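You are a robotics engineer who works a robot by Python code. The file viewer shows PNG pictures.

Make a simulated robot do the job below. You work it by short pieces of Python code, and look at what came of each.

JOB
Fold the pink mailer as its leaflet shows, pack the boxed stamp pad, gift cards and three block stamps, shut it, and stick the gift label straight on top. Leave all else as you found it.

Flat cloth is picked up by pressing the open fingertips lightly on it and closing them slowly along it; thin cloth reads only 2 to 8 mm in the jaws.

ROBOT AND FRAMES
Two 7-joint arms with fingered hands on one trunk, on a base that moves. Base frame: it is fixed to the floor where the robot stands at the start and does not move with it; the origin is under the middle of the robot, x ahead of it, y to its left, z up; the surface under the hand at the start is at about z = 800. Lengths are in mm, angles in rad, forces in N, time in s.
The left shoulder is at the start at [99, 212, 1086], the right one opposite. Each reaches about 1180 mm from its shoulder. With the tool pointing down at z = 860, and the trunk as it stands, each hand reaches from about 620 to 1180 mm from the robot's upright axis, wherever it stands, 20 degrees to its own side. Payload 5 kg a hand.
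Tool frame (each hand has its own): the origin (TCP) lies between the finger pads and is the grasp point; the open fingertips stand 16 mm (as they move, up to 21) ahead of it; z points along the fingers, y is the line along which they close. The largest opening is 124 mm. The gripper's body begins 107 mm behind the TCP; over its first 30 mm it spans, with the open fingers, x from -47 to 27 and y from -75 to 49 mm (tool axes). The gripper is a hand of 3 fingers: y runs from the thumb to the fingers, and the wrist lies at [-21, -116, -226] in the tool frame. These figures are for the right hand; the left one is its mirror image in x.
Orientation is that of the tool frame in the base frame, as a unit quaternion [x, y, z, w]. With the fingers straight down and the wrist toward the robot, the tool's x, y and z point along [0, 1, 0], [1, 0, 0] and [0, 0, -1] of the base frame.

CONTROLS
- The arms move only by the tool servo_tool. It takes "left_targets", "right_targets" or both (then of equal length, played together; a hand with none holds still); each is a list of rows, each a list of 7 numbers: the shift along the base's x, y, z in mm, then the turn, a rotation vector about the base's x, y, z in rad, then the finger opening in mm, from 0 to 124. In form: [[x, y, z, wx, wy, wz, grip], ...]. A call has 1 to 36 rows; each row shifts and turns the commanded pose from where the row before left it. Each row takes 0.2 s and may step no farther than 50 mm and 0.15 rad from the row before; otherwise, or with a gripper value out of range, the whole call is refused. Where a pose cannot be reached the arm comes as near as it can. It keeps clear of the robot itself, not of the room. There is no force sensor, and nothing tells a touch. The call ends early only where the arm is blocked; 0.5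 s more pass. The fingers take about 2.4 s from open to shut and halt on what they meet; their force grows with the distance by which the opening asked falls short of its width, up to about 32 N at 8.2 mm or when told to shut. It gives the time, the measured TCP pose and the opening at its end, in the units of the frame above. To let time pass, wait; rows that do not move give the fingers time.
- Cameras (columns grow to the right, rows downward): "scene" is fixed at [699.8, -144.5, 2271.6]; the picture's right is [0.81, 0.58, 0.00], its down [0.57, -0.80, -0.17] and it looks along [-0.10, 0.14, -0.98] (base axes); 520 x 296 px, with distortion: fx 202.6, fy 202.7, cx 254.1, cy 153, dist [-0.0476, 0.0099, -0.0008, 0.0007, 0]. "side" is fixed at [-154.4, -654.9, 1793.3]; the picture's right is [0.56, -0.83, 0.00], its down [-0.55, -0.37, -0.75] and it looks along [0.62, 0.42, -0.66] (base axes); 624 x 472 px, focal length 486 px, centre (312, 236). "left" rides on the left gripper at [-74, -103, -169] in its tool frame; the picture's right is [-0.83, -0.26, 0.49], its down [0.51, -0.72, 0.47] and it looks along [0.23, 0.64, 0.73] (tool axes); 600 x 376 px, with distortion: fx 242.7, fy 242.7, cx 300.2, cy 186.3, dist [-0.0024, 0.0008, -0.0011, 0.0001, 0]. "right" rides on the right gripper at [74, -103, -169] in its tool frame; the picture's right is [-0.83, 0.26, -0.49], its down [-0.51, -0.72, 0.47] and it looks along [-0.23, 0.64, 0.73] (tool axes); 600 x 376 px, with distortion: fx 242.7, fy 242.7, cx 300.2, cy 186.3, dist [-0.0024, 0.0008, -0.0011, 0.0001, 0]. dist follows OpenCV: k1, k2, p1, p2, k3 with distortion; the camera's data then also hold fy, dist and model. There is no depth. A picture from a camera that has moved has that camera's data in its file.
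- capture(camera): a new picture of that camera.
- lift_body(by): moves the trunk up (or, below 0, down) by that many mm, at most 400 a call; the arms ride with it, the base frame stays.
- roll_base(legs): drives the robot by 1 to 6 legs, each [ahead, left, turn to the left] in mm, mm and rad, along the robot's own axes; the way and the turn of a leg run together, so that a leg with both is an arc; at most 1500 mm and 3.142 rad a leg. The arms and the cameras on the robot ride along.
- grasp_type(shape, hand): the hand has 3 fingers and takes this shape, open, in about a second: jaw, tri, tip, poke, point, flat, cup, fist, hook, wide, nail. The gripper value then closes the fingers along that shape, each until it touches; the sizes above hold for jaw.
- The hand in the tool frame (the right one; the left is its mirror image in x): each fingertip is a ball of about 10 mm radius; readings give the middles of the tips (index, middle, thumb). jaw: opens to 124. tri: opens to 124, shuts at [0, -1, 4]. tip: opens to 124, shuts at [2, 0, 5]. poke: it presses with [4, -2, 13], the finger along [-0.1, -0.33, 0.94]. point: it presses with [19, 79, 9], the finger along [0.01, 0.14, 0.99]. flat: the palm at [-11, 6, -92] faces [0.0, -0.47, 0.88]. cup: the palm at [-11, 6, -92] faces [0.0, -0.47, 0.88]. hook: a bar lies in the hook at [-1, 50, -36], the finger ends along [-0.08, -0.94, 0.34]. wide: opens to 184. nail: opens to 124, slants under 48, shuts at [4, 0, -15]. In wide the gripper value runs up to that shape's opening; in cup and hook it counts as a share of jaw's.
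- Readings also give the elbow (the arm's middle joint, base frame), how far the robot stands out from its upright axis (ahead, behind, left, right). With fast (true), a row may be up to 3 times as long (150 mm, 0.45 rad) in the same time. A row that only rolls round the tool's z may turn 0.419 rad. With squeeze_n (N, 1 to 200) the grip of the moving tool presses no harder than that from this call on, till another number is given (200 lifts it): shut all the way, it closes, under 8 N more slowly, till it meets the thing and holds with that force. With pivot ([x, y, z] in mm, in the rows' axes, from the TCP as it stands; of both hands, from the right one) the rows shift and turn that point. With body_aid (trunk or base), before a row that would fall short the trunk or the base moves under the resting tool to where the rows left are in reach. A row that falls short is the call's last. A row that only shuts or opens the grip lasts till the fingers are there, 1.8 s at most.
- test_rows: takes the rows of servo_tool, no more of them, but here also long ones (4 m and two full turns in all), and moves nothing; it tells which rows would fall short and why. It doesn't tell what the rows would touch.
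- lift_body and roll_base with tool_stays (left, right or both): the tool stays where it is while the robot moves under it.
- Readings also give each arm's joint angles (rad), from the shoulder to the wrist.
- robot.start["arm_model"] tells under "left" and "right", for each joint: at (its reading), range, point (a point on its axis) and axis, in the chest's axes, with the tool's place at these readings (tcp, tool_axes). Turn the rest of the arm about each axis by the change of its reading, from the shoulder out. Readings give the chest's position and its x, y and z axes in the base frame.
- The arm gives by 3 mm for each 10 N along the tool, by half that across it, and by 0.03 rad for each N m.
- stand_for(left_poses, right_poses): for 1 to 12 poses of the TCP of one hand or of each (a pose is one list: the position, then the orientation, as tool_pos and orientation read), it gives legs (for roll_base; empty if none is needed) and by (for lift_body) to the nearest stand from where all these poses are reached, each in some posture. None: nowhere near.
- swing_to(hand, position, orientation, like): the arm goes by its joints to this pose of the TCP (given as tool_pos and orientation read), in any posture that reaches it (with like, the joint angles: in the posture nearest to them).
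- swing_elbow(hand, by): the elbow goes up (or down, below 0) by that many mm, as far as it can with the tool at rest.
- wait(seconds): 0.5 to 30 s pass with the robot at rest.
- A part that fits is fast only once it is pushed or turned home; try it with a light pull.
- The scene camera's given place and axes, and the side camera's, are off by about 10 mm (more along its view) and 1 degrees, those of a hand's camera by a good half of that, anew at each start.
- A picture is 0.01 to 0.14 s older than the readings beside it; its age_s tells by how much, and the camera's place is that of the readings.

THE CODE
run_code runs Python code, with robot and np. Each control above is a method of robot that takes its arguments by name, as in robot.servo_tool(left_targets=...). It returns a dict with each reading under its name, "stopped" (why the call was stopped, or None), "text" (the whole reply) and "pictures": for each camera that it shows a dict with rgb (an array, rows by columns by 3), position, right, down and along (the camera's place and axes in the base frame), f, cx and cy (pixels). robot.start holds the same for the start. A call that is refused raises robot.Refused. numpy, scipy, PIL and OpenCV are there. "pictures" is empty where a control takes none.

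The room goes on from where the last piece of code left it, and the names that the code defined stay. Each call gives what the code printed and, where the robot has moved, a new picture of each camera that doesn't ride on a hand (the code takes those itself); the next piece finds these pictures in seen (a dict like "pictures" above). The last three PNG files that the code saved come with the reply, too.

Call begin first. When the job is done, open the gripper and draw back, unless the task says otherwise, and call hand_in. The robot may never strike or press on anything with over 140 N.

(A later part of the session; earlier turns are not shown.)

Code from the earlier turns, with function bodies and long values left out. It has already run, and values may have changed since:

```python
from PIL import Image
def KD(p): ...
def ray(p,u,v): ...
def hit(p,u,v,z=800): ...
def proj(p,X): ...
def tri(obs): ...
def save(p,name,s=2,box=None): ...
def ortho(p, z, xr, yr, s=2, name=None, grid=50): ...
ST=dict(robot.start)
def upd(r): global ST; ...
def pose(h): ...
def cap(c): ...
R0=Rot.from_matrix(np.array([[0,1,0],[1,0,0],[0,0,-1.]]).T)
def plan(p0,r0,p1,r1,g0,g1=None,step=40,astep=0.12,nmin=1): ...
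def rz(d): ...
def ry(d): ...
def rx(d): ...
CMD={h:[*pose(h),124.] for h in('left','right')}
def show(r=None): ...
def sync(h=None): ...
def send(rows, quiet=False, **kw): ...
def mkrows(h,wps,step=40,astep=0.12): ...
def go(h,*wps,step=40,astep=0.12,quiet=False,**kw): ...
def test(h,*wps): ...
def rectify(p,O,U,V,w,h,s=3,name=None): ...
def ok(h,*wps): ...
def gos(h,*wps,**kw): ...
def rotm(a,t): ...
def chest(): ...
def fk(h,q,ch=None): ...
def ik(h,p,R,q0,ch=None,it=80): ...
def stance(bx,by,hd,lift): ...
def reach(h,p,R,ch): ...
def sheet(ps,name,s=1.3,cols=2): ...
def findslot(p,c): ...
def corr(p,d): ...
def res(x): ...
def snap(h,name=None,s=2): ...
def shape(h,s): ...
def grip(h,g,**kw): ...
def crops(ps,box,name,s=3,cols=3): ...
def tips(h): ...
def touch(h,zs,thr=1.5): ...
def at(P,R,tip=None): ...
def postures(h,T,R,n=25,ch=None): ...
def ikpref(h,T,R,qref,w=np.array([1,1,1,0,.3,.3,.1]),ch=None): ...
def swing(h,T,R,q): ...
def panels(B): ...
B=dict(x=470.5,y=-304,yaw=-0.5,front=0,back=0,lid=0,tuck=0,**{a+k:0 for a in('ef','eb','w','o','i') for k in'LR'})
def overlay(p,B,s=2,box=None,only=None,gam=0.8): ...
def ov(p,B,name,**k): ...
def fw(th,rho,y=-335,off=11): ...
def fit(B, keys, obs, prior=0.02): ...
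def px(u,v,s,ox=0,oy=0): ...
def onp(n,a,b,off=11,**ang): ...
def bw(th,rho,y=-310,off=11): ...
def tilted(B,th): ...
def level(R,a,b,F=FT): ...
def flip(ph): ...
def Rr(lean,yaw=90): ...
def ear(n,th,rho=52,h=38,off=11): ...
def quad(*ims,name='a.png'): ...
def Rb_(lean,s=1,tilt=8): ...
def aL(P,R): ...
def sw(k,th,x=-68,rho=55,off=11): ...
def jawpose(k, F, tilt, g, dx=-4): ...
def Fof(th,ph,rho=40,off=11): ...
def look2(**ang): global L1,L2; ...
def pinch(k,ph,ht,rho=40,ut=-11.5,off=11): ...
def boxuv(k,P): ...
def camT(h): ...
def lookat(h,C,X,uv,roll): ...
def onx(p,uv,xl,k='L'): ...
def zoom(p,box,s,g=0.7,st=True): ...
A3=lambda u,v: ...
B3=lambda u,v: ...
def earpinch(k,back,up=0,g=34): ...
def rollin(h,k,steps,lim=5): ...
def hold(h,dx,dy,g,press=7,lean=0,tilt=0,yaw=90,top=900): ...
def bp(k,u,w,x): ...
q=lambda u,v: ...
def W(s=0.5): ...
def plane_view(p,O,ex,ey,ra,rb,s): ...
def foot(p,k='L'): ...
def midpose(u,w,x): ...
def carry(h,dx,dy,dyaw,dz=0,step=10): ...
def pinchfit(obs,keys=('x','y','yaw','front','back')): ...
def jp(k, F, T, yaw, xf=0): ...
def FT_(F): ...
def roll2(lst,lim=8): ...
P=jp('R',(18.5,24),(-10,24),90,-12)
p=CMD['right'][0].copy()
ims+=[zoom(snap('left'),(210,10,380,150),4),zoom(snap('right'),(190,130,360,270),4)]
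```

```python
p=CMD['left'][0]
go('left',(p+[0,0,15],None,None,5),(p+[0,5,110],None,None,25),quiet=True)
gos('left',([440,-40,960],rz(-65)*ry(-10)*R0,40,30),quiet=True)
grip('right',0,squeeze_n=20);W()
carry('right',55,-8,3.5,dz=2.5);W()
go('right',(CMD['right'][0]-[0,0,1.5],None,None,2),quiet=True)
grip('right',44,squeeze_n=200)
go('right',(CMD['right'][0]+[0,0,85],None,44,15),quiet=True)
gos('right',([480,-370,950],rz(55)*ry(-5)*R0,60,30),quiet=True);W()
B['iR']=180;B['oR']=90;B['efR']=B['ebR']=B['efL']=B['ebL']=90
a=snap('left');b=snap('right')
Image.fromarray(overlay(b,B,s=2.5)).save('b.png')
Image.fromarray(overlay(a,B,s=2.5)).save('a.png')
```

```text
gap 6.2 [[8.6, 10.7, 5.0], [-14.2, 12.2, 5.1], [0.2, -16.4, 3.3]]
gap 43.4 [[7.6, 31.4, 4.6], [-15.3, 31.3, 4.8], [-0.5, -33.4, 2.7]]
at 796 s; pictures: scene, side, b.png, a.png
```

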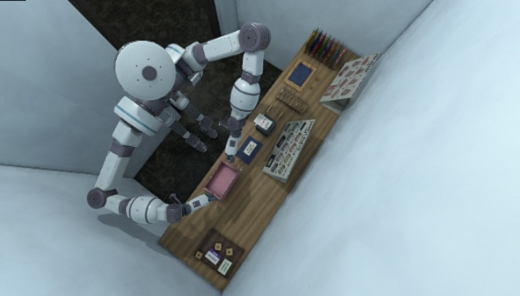

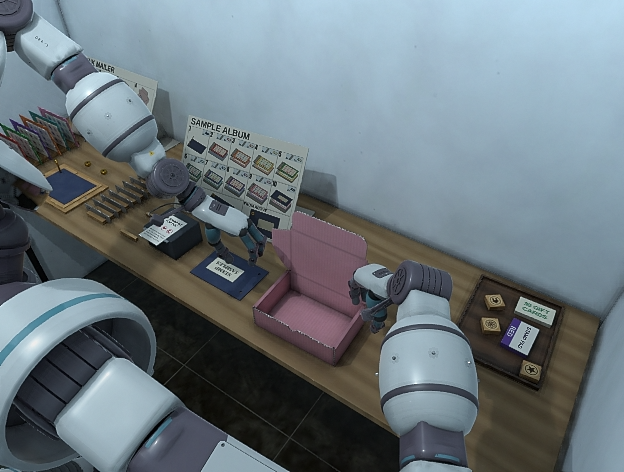

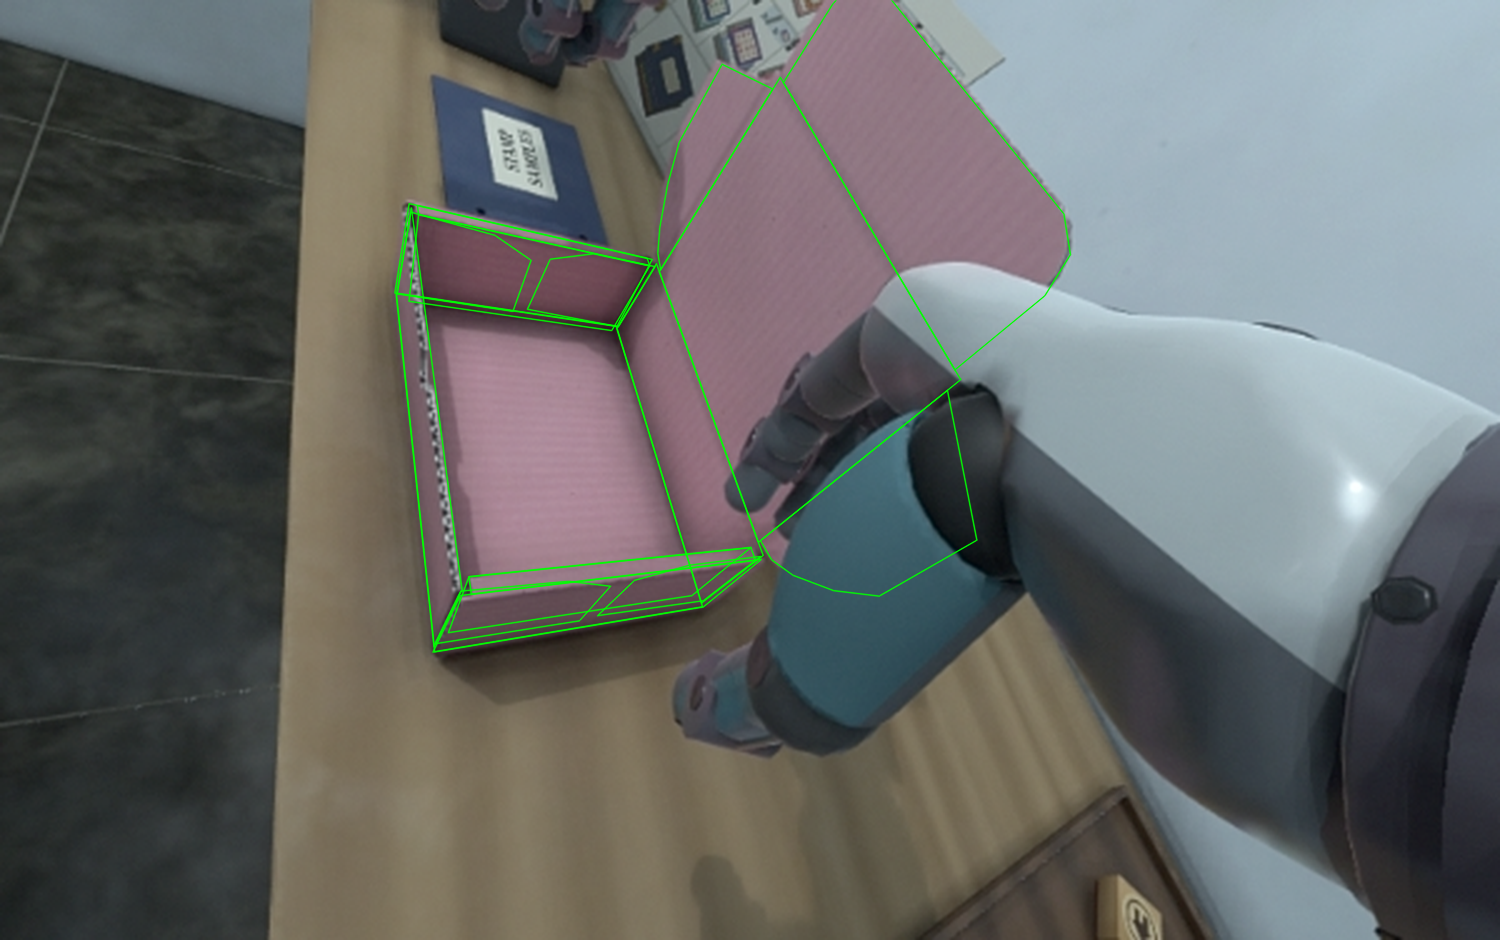

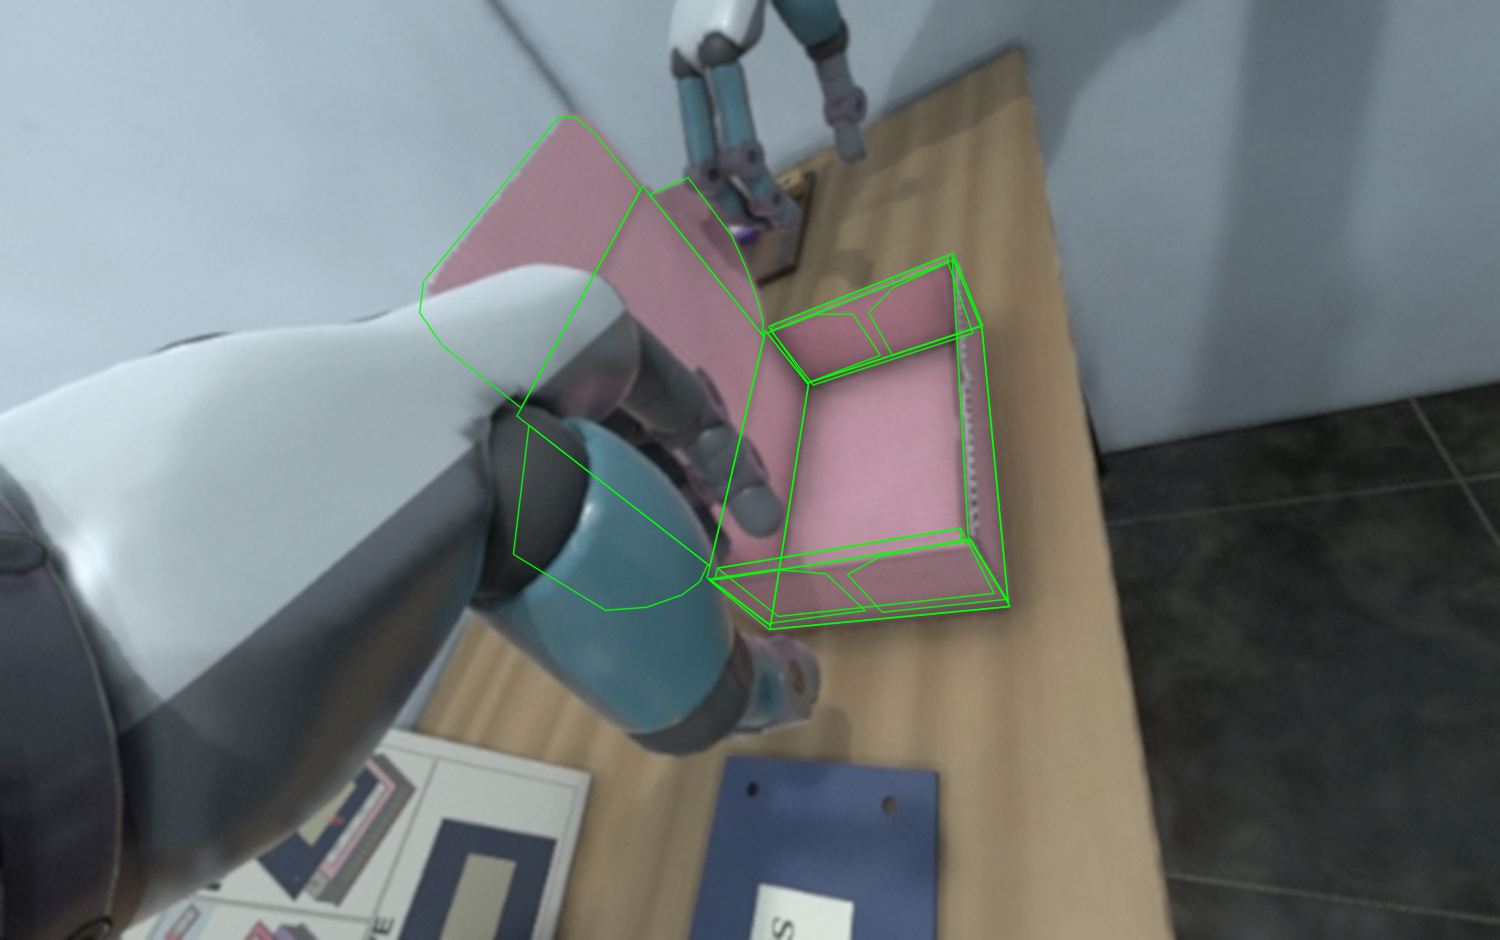

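```python
V=[]
for T_,R_ in (([640,-620,950],rz(10)*R0),([740,-720,930],rz(0)*R0),([820,-740,930],rz(-15)*ry(-10)*R0)):
    gos('right',(T_,R_,124,35),quiet=True);W();V.append(snap('right'));print(ST['stands out'],ST['right_elbow'])
for i,p_ in enumerate(V):save(p_,'abc'[i]+'.png',2)
```

```text
[855.0, 260.0, 494.0, 751.0] [95.9, -645.9, 1090.9]
[952.0, 260.0, 494.0, 802.0] [212.7, -583.1, 1089.0]
[1023.0, 260.0, 494.0, 792.0] [260.6, -553.9, 1088.3]
at 804 s; pictures: scene, side, a.png, b.png, c.png
```

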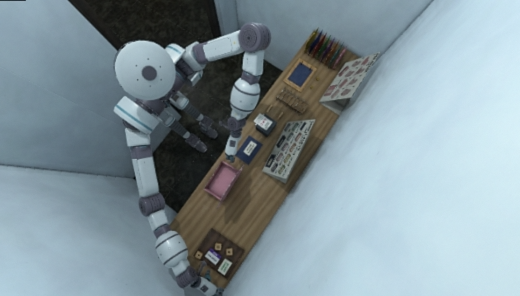

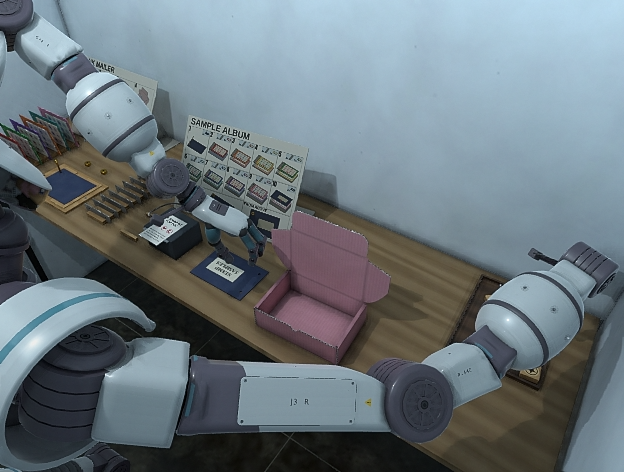

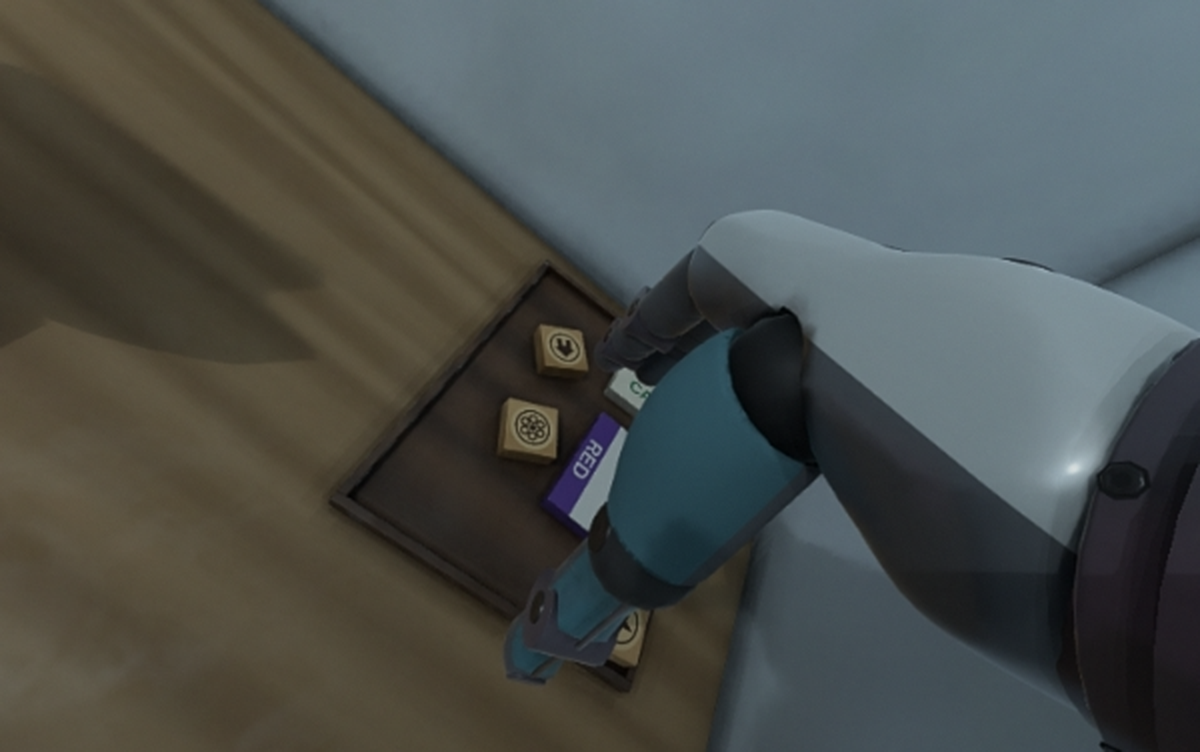

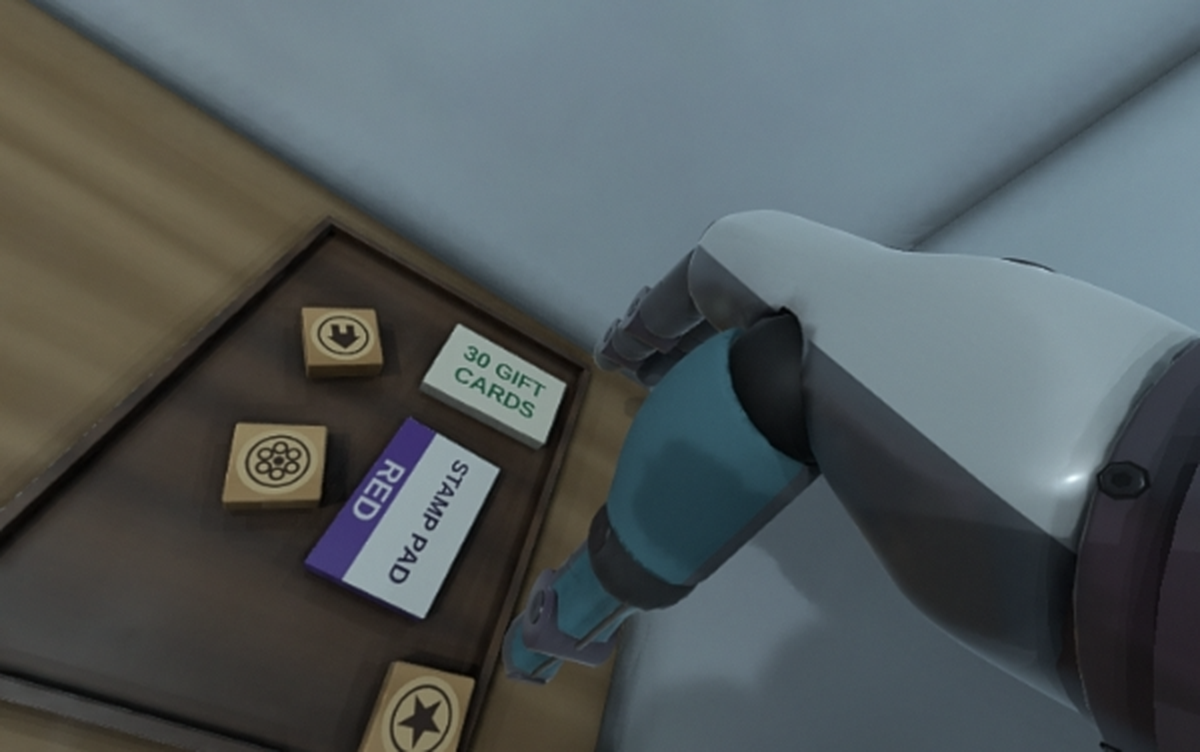

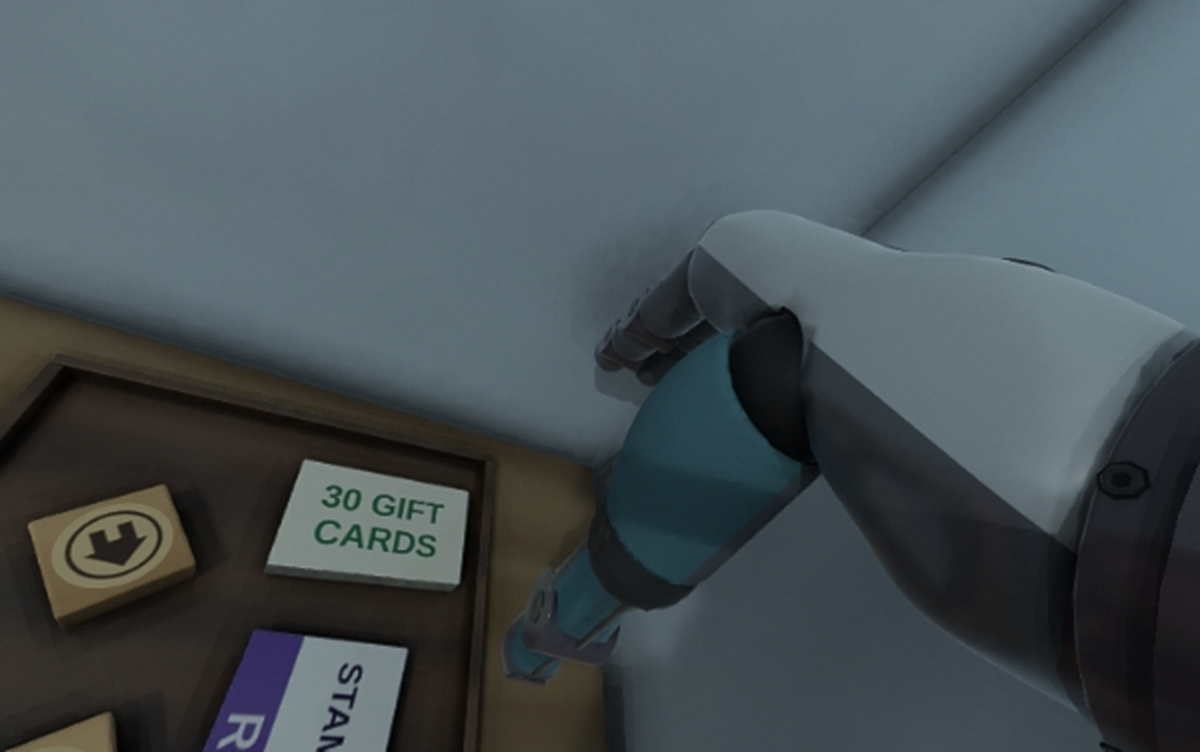

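```python
gos('right',([690,-735,930],rz(-12)*ry(3)*R0,60,30),quiet=True);W();V.append(snap('right'));print(ST['stands out'])
save(V[3],'a.png',2)
h2=lambda u,v:px(u,v,2,0,0)
def T3(*o):
    X,e=tri([(V[i],*h2(u,v)) for i,u,v in o]);print(X,np.round(e,1));return X
print('cards');cards=[T3((1,458,324),(2,304,460)),T3((1,566,384),(2,468,492)),T3((1,542,444),(2,459,585)),T3((1,421,383),(2,266,564))]
print('pad');pad=[T3((1,410,416),(2,254,630),(0,603,412)),T3((1,500,468),(2,407,647)),T3((1,305,564),(0,546,499))]
print('house');house=[T3((1,302,308),(2,28,524),(0,539,324)),T3((1,376,309),(2,165,485),(0,583,331)),T3((1,383,363),(2,196,564),(0,589,372)),T3((1,306,365),(2,57,620),(0,544,364))]
print('flower');flower=[T3((1,237,423),(0,509,397)),T3((1,326,426),(0,558,408),(2,111,712)),T3((1,321,500),(0,556,459)),T3((1,222,502),(0,503,448))]
print('bottoms');T3((1,310,379),(2,63,628));T3((1,224,511),(0,497,457));T3((1,538,449),(2,455,592))
print('tray');T3((1,329,215),(2,55,353),(0,546,260));T3((1,592,358),(2,497,448))
```

```text
[888.0, 260.0, 494.0, 796.0]
cards
[ 856.4 -632.8  810.5] [0.2 0.2]
[ 858.5 -723.9  811.8] [0.3 0.3]
[ 802.7 -725.3  811.4] [0.6 0.6]
[ 802.9 -634.2  804.1] [0.1 0.1]
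pad
[ 771.9 -640.1  816.2] [0.6 0.6 0.2]
[ 770.6 -704.3  813.9] [0.4 0.4]
[ 678.8 -637.   814.8] [0.7 0.7]
house
[ 800.4 -553.8  819.4] [0.6 0.1 0.5]
[ 823.4 -586.6  823.4] [0.5 0.3 0.2]
[ 792.8 -610.5  821.1] [0.4 0.7 0.8]
[ 768.7 -578.   820.3] [0.6 0.8 0.9]
flower
[ 722.6 -572.3  822. ] [0.5 0.5]
[ 741.5 -606.9  822.6] [0.5 0.6 0.3]
[ 706.7 -626.8  819.9] [0.2 0.2]
[ 687.7 -590.9  820. ] [0.4 0.4]
bottoms
[ 770.8 -578.4  800.9] [1.2 1.2]
[ 686.8 -591.8  806.8] [0.1 0.1]
[ 800.5 -725.2  806.5] [0.5 0.5]
tray
[ 884.  -517.4  807.4] [0.6 1.2 0.7]
[ 887.2 -734.2  822.5] [1.3 1.3]
at 809 s; pictures: scene, side, a.png
```

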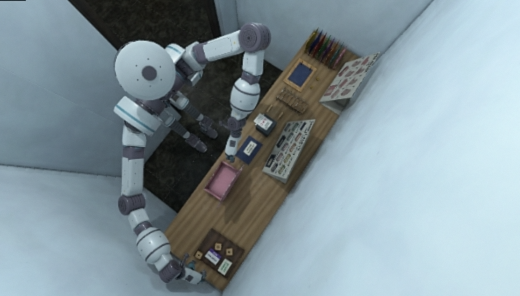

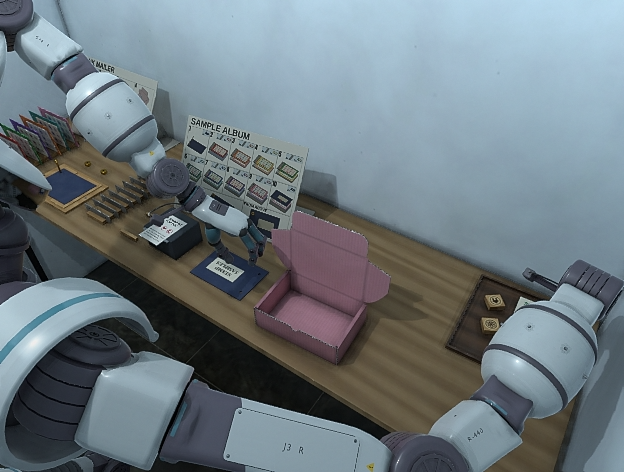

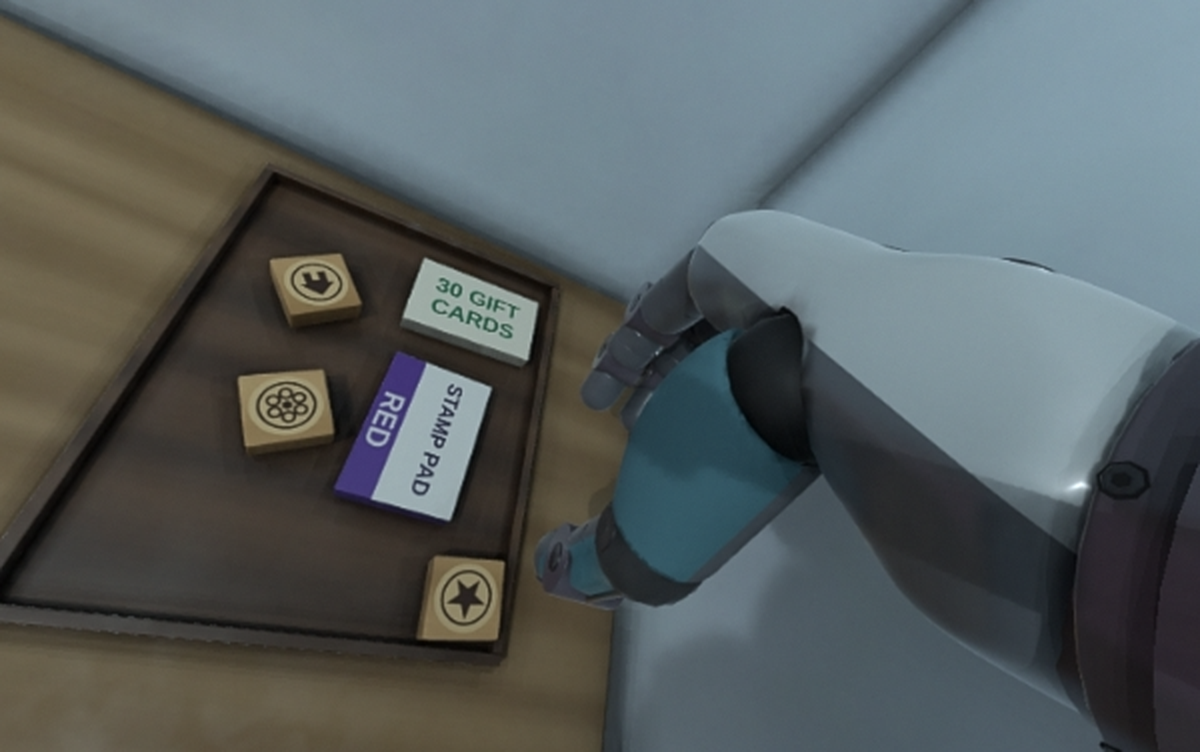

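```python
gos('right',([600,-700,930],rz(-12)*ry(-15)*R0,20,30),([590,-700,870],rz(-18)*ry(-38)*R0,20,30),quiet=True);W();V.append(snap('right'));print(ST['stands out'],V[4]['position'])
save(V[4],'a.png',2)
Image.fromarray(zoom(V[4],(100,130,340,290),6)).save('b.png')
```

```text
[741.0, 260.0, 494.0, 793.0] [ 426.7 -579.5  944.3]
at 812 s; pictures: scene, side, a.png, b.png
```

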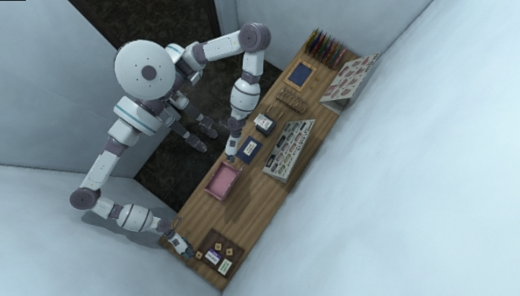

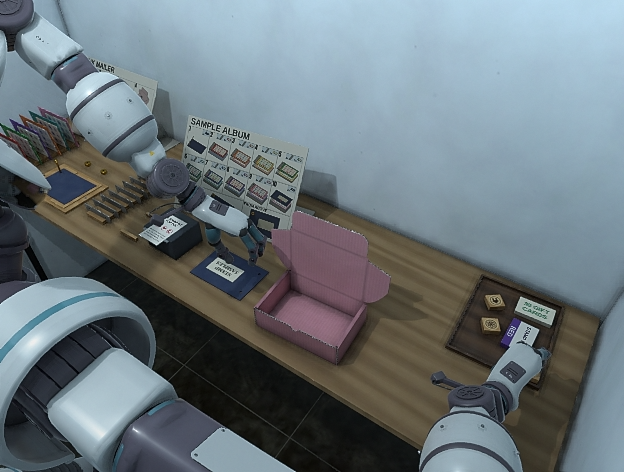

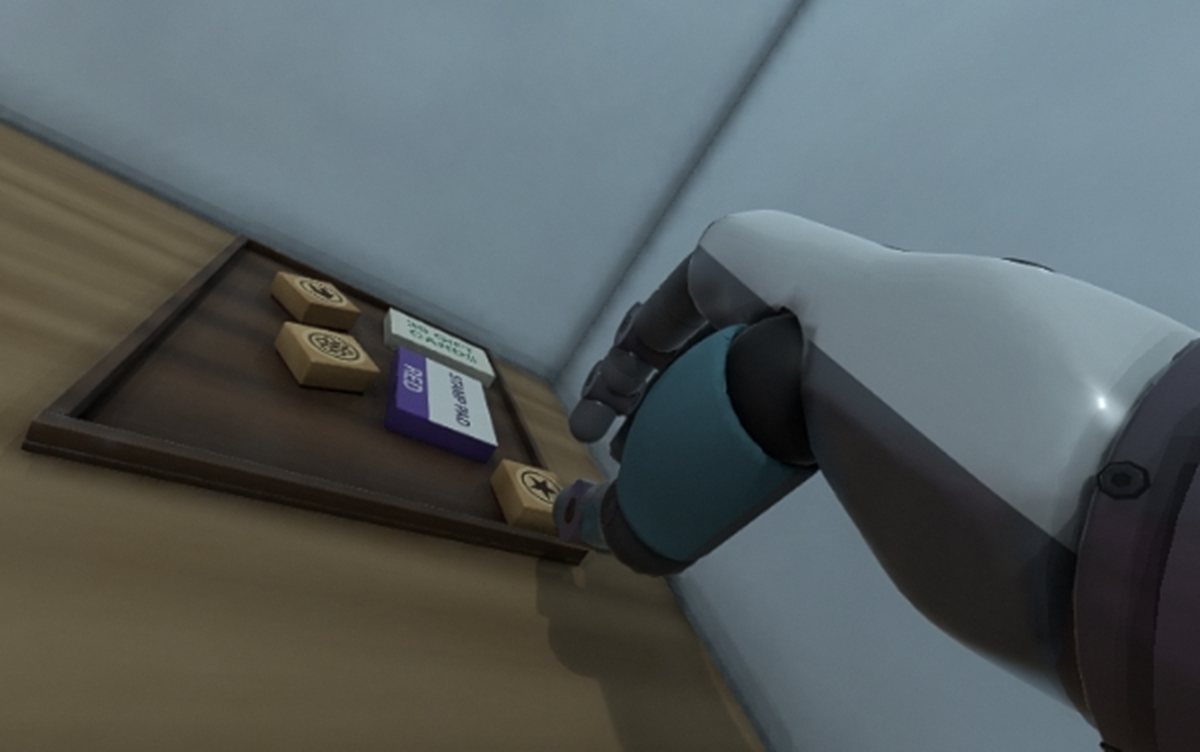

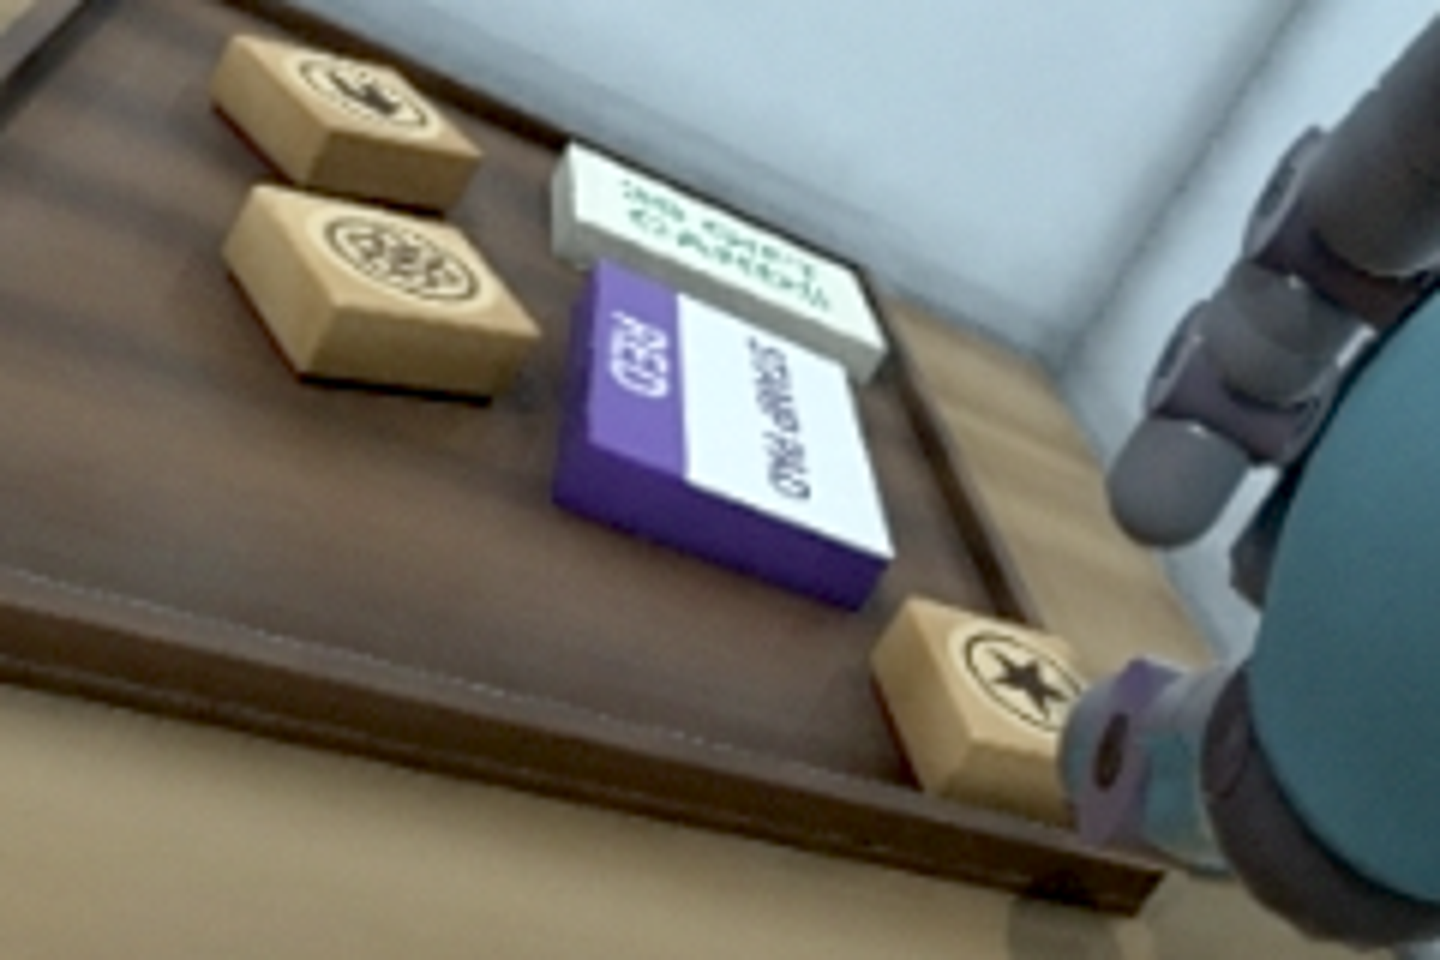

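```python
def T4(lo,*o):
    X,e=tri([(V[4],*px(*lo,6,100,130))]+[(V[i],*h2(u,v)) for i,u,v in o]);print(X,np.round(e,1));return X
def below(X,lo):
    zs=np.arange(790,830,0.25);uv=proj(V[4],np.c_[np.tile(X[:2],(len(zs),1)),zs]);return zs[np.argmin(np.linalg.norm(uv-px(*lo,6,100,130),axis=1))]
IT={}
print('cards');IT['cards']=np.array([T4((571,144),(1,458,324),(2,304,460),(3,424,258)),T4((855,268),(1,566,384),(2,468,492),(3,538,303)),T4((886,350),(1,542,444),(2,459,585),(3,528,359)),T4((573,222),(1,421,383),(2,266,564),(3,403,316))]);print(below(IT['cards'][3],(555,254)))
print('pad');IT['pad']=np.array([T4((598,258),(1,410,416),(2,254,630),(3,398,352)),T4((843,366),(1,500,468),(2,407,647),(3,492,387)),T4((893,558),(1,421,617),(3,451,521)),T4((588,440),(1,305,564),(3,334,488))]);print(below(IT['pad'][3],(553,502)),below(IT['pad'][2],(858,611)))
print('house');IT['house']=np.array([T4((237,36),(1,302,308),(2,28,524),(3,270,259)),T4((388,66),(1,376,309),(2,165,485),(3,342,253)),T4((482,155),(1,383,363),(2,196,564),(3,362,304)),T4((331,131),(1,306,365),(2,57,620),(3,287,315))]);print(below(IT['house'][3],(303,190)))
print('flower');IT['flower']=np.array([T4((256,187),(1,237,423),(3,238,376)),T4((452,225),(1,326,426),(3,324,369)),T4((541,335),(1,321,500),(3,334,434)),T4((334,305),(1,222,502),(3,243,447))]);print(below(IT['flower'][3],(301,383)))
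print('star');s0=T4((912,597),(1,393,661),(3,430,556));s3=T4((972,740),(3,421,639))
zt=(s0[2]+s3[2])/2
IT['star']=np.array([s0,hit(V[3],*h2(504,560),zt),hit(V[3],*h2(498,640),zt),s3]);print(IT['star'])
print('tray rim');X,e=tri([(V[4],*h2(33,421)),(V[0],*h2(331,497))]);print(X,e);X,e=tri([(V[4],*h2(22,448)),(V[0],*h2(329,504))]);print(X,e)
T4((1163,872),(3,503,660))
print(hit(V[3],*h2(560,284),815),hit(V[3],*h2(552,290),815),hit(V[3],*h2(495,645),815))
for k,v in IT.items():
    print(k,v.mean(0),np.linalg.norm(np.diff(np.r_[v,v[:1]],axis=0),axis=1),np.degrees(np.arctan2(*((v[0]+v[1]-v[2]-v[3])[1::-1]))))
```

```text
cards
[ 851.4 -633.2  818. ] [1.  0.6 0.9 0.9]
[ 853.1 -721.8  819.7] [1.1 0.7 1.1 0.9]
[ 800.4 -724.   817.4] [1.1 1.3 0.5 1.2]
[ 798.1 -635.   815.8] [1.3 1.6 1.  1.2]
806.25
pad
[ 770.6 -640.3  819.4] [0.5 0.5 0.8 0.5]
[ 768.5 -703.6  819.4] [1.4 0.4 1.2 0.5]
[ 676.2 -700.1  819.8] [1.1 1.  0.4]
[ 678.1 -637.4  820.5] [0.7 0.8 1.4]
806.5 806.0
house
[ 798.  -555.9  824.2] [1.4 0.9 0.9 0.9]
[ 822.7 -586.6  824.5] [0.7 0.8 0.1 0.1]
[ 791.8 -610.5  823.9] [0.3 0.6 0.7 0.4]
[ 766.9 -579.3  823.6] [1.9 0.6 1.1 1.8]
809.0
flower
[ 721.7 -573.5  824.2] [1.1 0.2 1.1]
[ 740.4 -607.4  824.6] [0.1 0.3 0.3]
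[ 705.6 -626.7  824.2] [0.3 0.6 0.9]
[ 686.8 -591.7  823.8] [1.  0.4 1.4]
808.25
star
[ 654.3 -695.5  824.7] [2.5 0.3 2.3]
[ 616.1 -701.5  823.2] [0.9 0.9]
[[ 654.3 -695.5  824.7]
 [ 661.3 -734.5  823.9]
 [ 621.2 -740.2  823.9]
 [ 616.1 -701.5  823.2]]
tray rim
[ 601.6 -529.5  813. ] [1.1663282121955851, 1.166328212195396]
[ 600.3 -530.1  803.8] [0.990396649874825, 0.9903966498748378]
[ 612.3 -750.3  810.2] [0.7 0.7]
[ 885.4 -736.7  815. ] [ 875.6 -731.   815. ] [ 619.1 -741.9  815. ]
cards [ 825.7 -678.5  817.7] [88.6 52.8 89.  53.4] 2.1802263957549797
pad [ 723.3 -670.3  819.8] [63.4 92.4 62.8 92.6] -1.9892132976793664
house [ 794.9 -583.1  824.1] [39.4 39.1 39.9 38.9] 37.25594300595016
flower [ 713.6 -599.8  824.2] [38.8 39.8 39.8 39.3] 28.286329721168592
star [ 638.2 -717.9  823.9] [39.6 40.5 39.1 38.7] 8.434874442411072
at 812 s; pictures: none, as the robot has not moved
```

```python
def over(c,yaw,z,g_): return ([c[0],c[1],z],rz(yaw)*R0,g_)
def descend(h,c,yaw,g_,z0,zs):
    gos(h,over(c,yaw,z0+45,g_)+(30,),over(c,yaw,z0+12,g_)+(12,),quiet=True);W()
    e=pose(h)[0]-CMD[h][0];c2=np.array(c[:2])-e[:2]
    go(h,over(c2,yaw,z0,g_)+(5,),quiet=True);W();e0=(pose(h)[0]-CMD[h][0])[2]
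    print('z',z0,pose(h)[0],tips(h)[:,2])
    for z in zs:
        go(h,over(c2,yaw,z,g_)+(3,),quiet=True);e=(pose(h)[0]-CMD[h][0])[2]
        print('z',z,'err %.1f'%e,tips(h)[:,2])
        if e-e0>1.5:break
c=IT['pad'].mean(0)
gos('right',([610,-690,920],rz(-10)*ry(-15)*R0,60,30),over(c,-2,900,106)+(30,),quiet=True)
descend('right',c+[0,2,0],-2,106,830,(825,823,821,819))
print(tips('right'))
b=snap('right','b.png',2)
```

```text
z 830 [ 722.1 -668.6  831.5] [826.7 826.2 828.5]
z 825 err 1.9 [822.1 821.6 823.9]
z 823 err 0.8 [819.  818.5 820.8]
z 821 err -0.3 [815.9 815.4 817.7]
z 819 err 0.8 [815.  814.5 816.8]
[[ 784.8 -662.1  815. ]
 [ 784.2 -686.7  814.5]
 [ 658.  -666.5  816.8]]
at 821 s; pictures: scene, side, b.png
```

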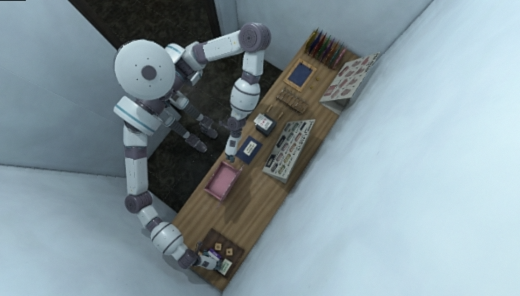

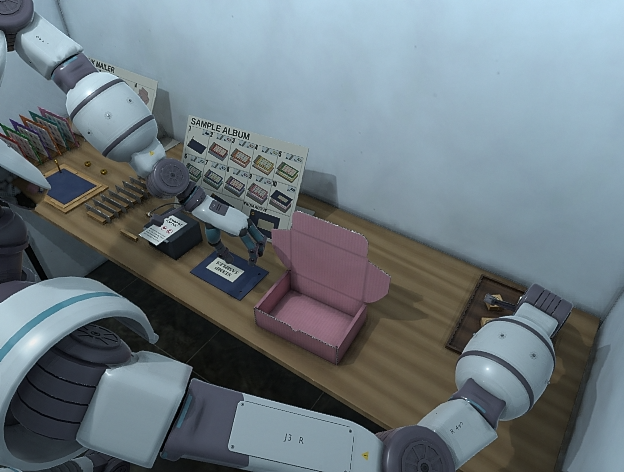

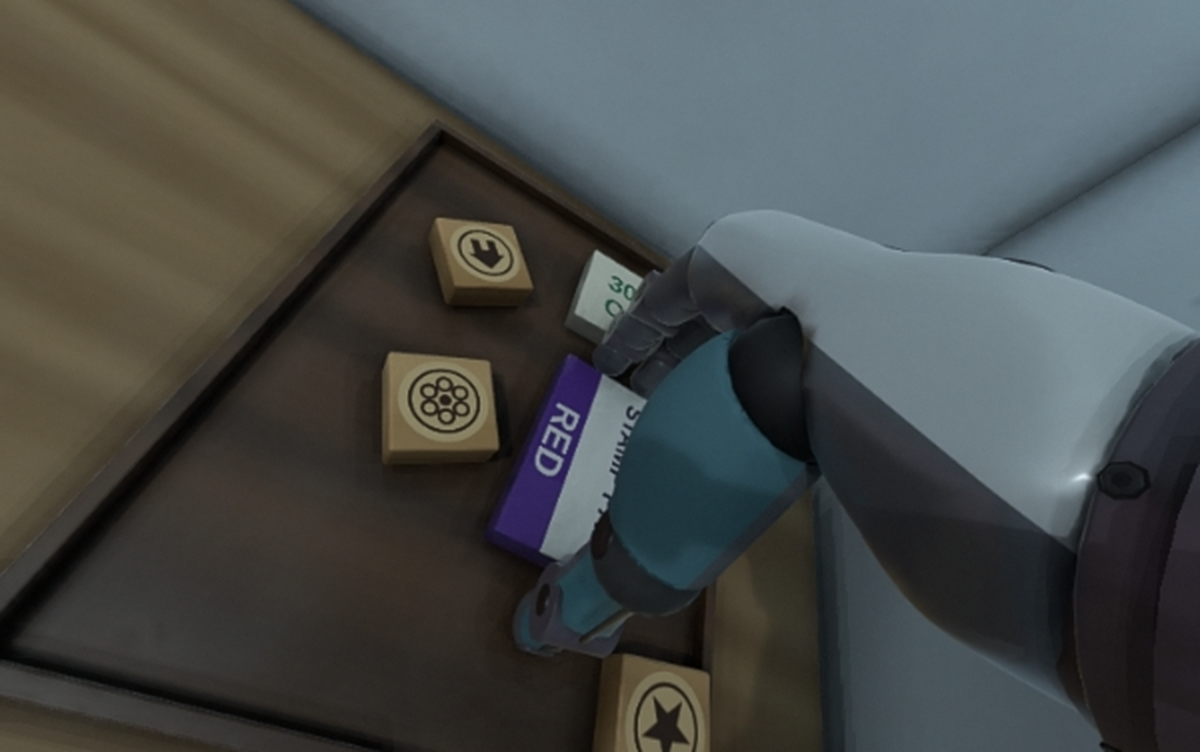

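```python
go('right',(CMD['right'][0]+[0,0,1],None,None,2),quiet=True)
grip('right',0,squeeze_n=10);W();zp=pose('right')[0][2];print(zp,tips('right'))
go('right',(CMD['right'][0]+[0,0,16],None,None,6),(CMD['right'][0]+[0,0,90],None,None,15),quiet=True);W()
print(ST['right_finger_gap'],ST['right_fingertips'])
b=snap('right','b.png',2)
```

```text
gap 88.0 [[9.1, 54.8, 5.2], [-15.7, 55.4, 6.3], [0.2, -53.1, 4.7]]
821.8 [[ 777.  -661.9  816.3]
 [ 776.7 -686.7  815.3]
 [ 668.8 -667.1  817.3]]
87.3 [[9.1, 54.8, 5.2], [-15.7, 55.4, 6.3], [0.2, -53.1, 4.7]]
at 826 s; pictures: scene, side, b.png
```

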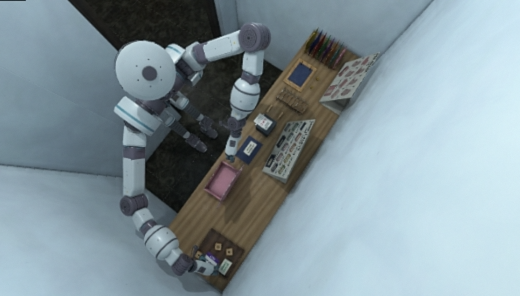

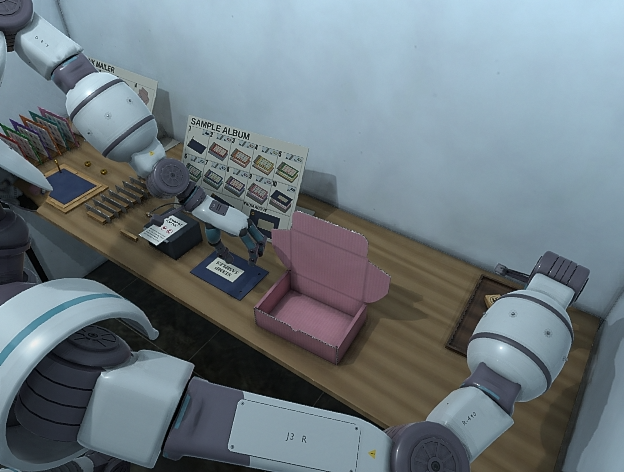

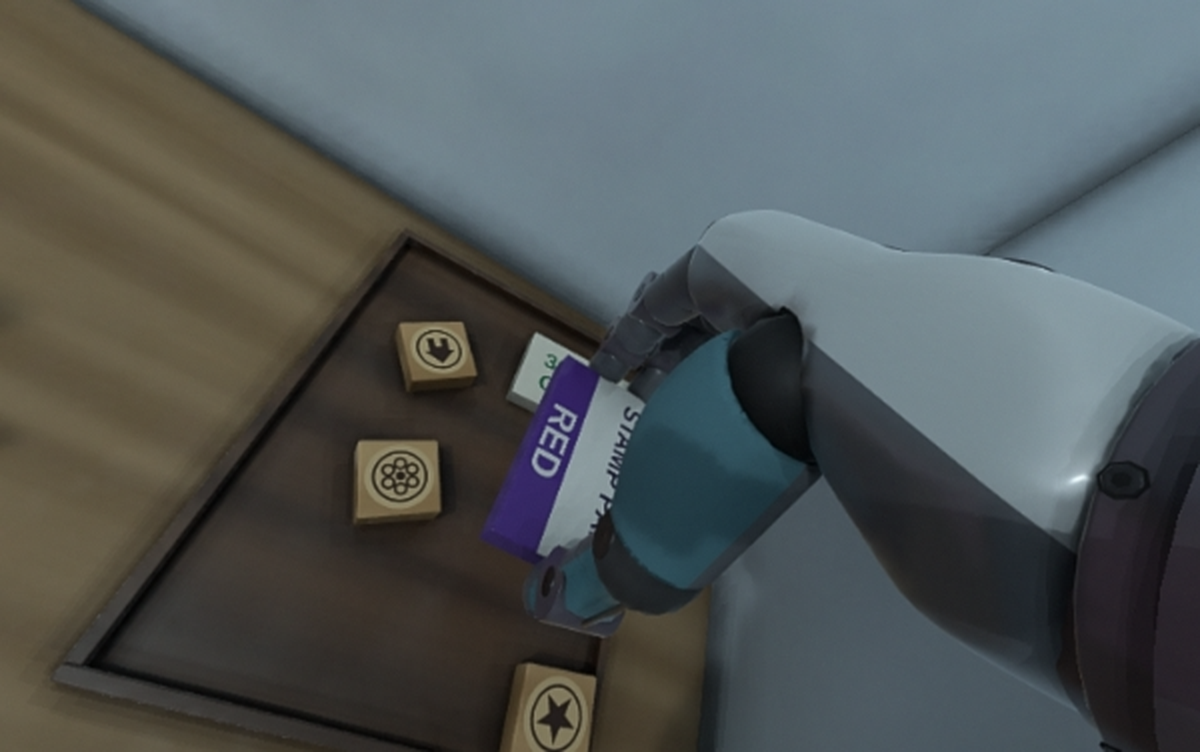

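```python
gos('left',([420,0,960],rz(-65)*ry(-10)*R0,40,30),quiet=True)
def bxy(x,y): return np.array([B['x'],B['y'],0])+rz(B['yaw']).apply([x,y,0])
def tobox(x,y,yaw,z=912):
    gos('right',([560,-580,z],rz(0.4*yaw)*R0,None,35),([450,-470,z],rz(0.6*yaw)*R0,None,35),(bxy(x-12,y-60)+[0,0,z],rz(B['yaw']+0.9*yaw)*R0,None,30),(bxy(x,y)+[0,0,z],rz(B['yaw']+yaw)*R0,None,15),quiet=True);W()
    print(pose('right')[0]-CMD['right'][0],ST['stands out'],ST['right_finger_gap'])
tobox(-6,18,88)
a=snap('left');b=snap('right')
quad(overlay(b,B,s=1.5),overlay(a,B,s=1.5))
```

```text
[-0.7  1.   0.6] [664.0, 260.0, 553.0, 687.0] 88.3
at 832 s; pictures: scene, side, a.png
```

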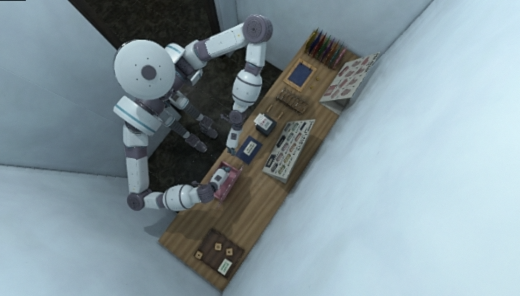

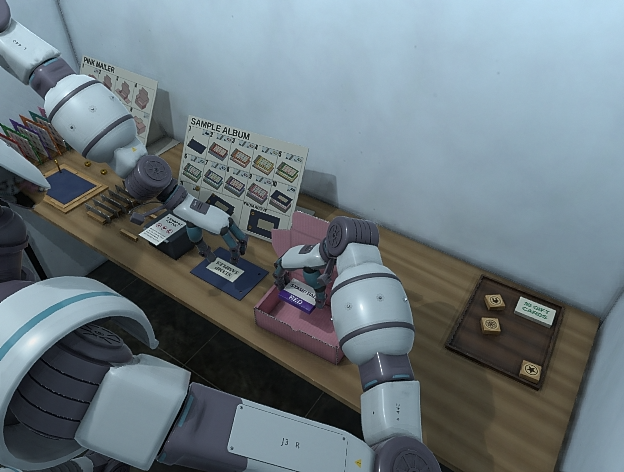

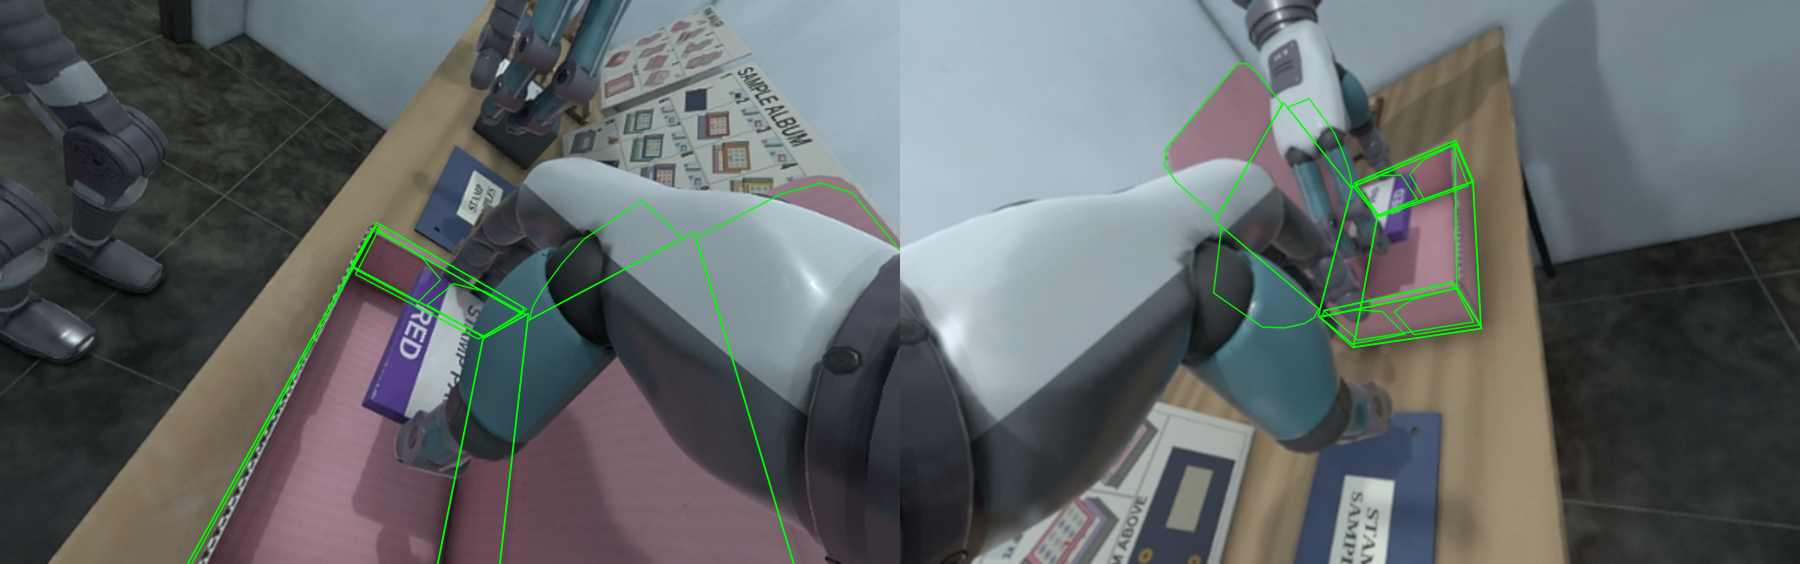

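```python
def setdown(z,g_,up=912):
    p=CMD['right'][0].copy()
    go('right',([p[0],p[1],z+14],None,None,15),([p[0],p[1],z],None,None,4),quiet=True);W()
    print(pose('right')[0],pose('right')[0]-CMD['right'][0],tips('right')[:,2])
    grip('right',g_);W()
    go('right',([p[0],p[1],z+20],None,None,6),([p[0],p[1],up],None,None,20),quiet=True)
setdown(818.5,104)
def totray(yaw,z=912):
    gos('right',(bxy(-20,-60)+[0,0,z],rz(min(yaw,70))*R0,None,35),([450,-470,z],rz(0.6*yaw)*R0,None,35),([560,-580,z],rz(0.3*yaw)*R0,None,35),quiet=True)
W();b=snap('right','b.png',2)
```

```text
[ 466.9 -199.4  820.4] [-1.4 -0.6  1.9] [815.6 815.6 817.6]
gap 104.4 [[7.8, 61.0, 5.5], [-15.9, 64.2, 4.9], [0.1, -63.2, 3.5]]
at 840 s; pictures: scene, side, b.png
```

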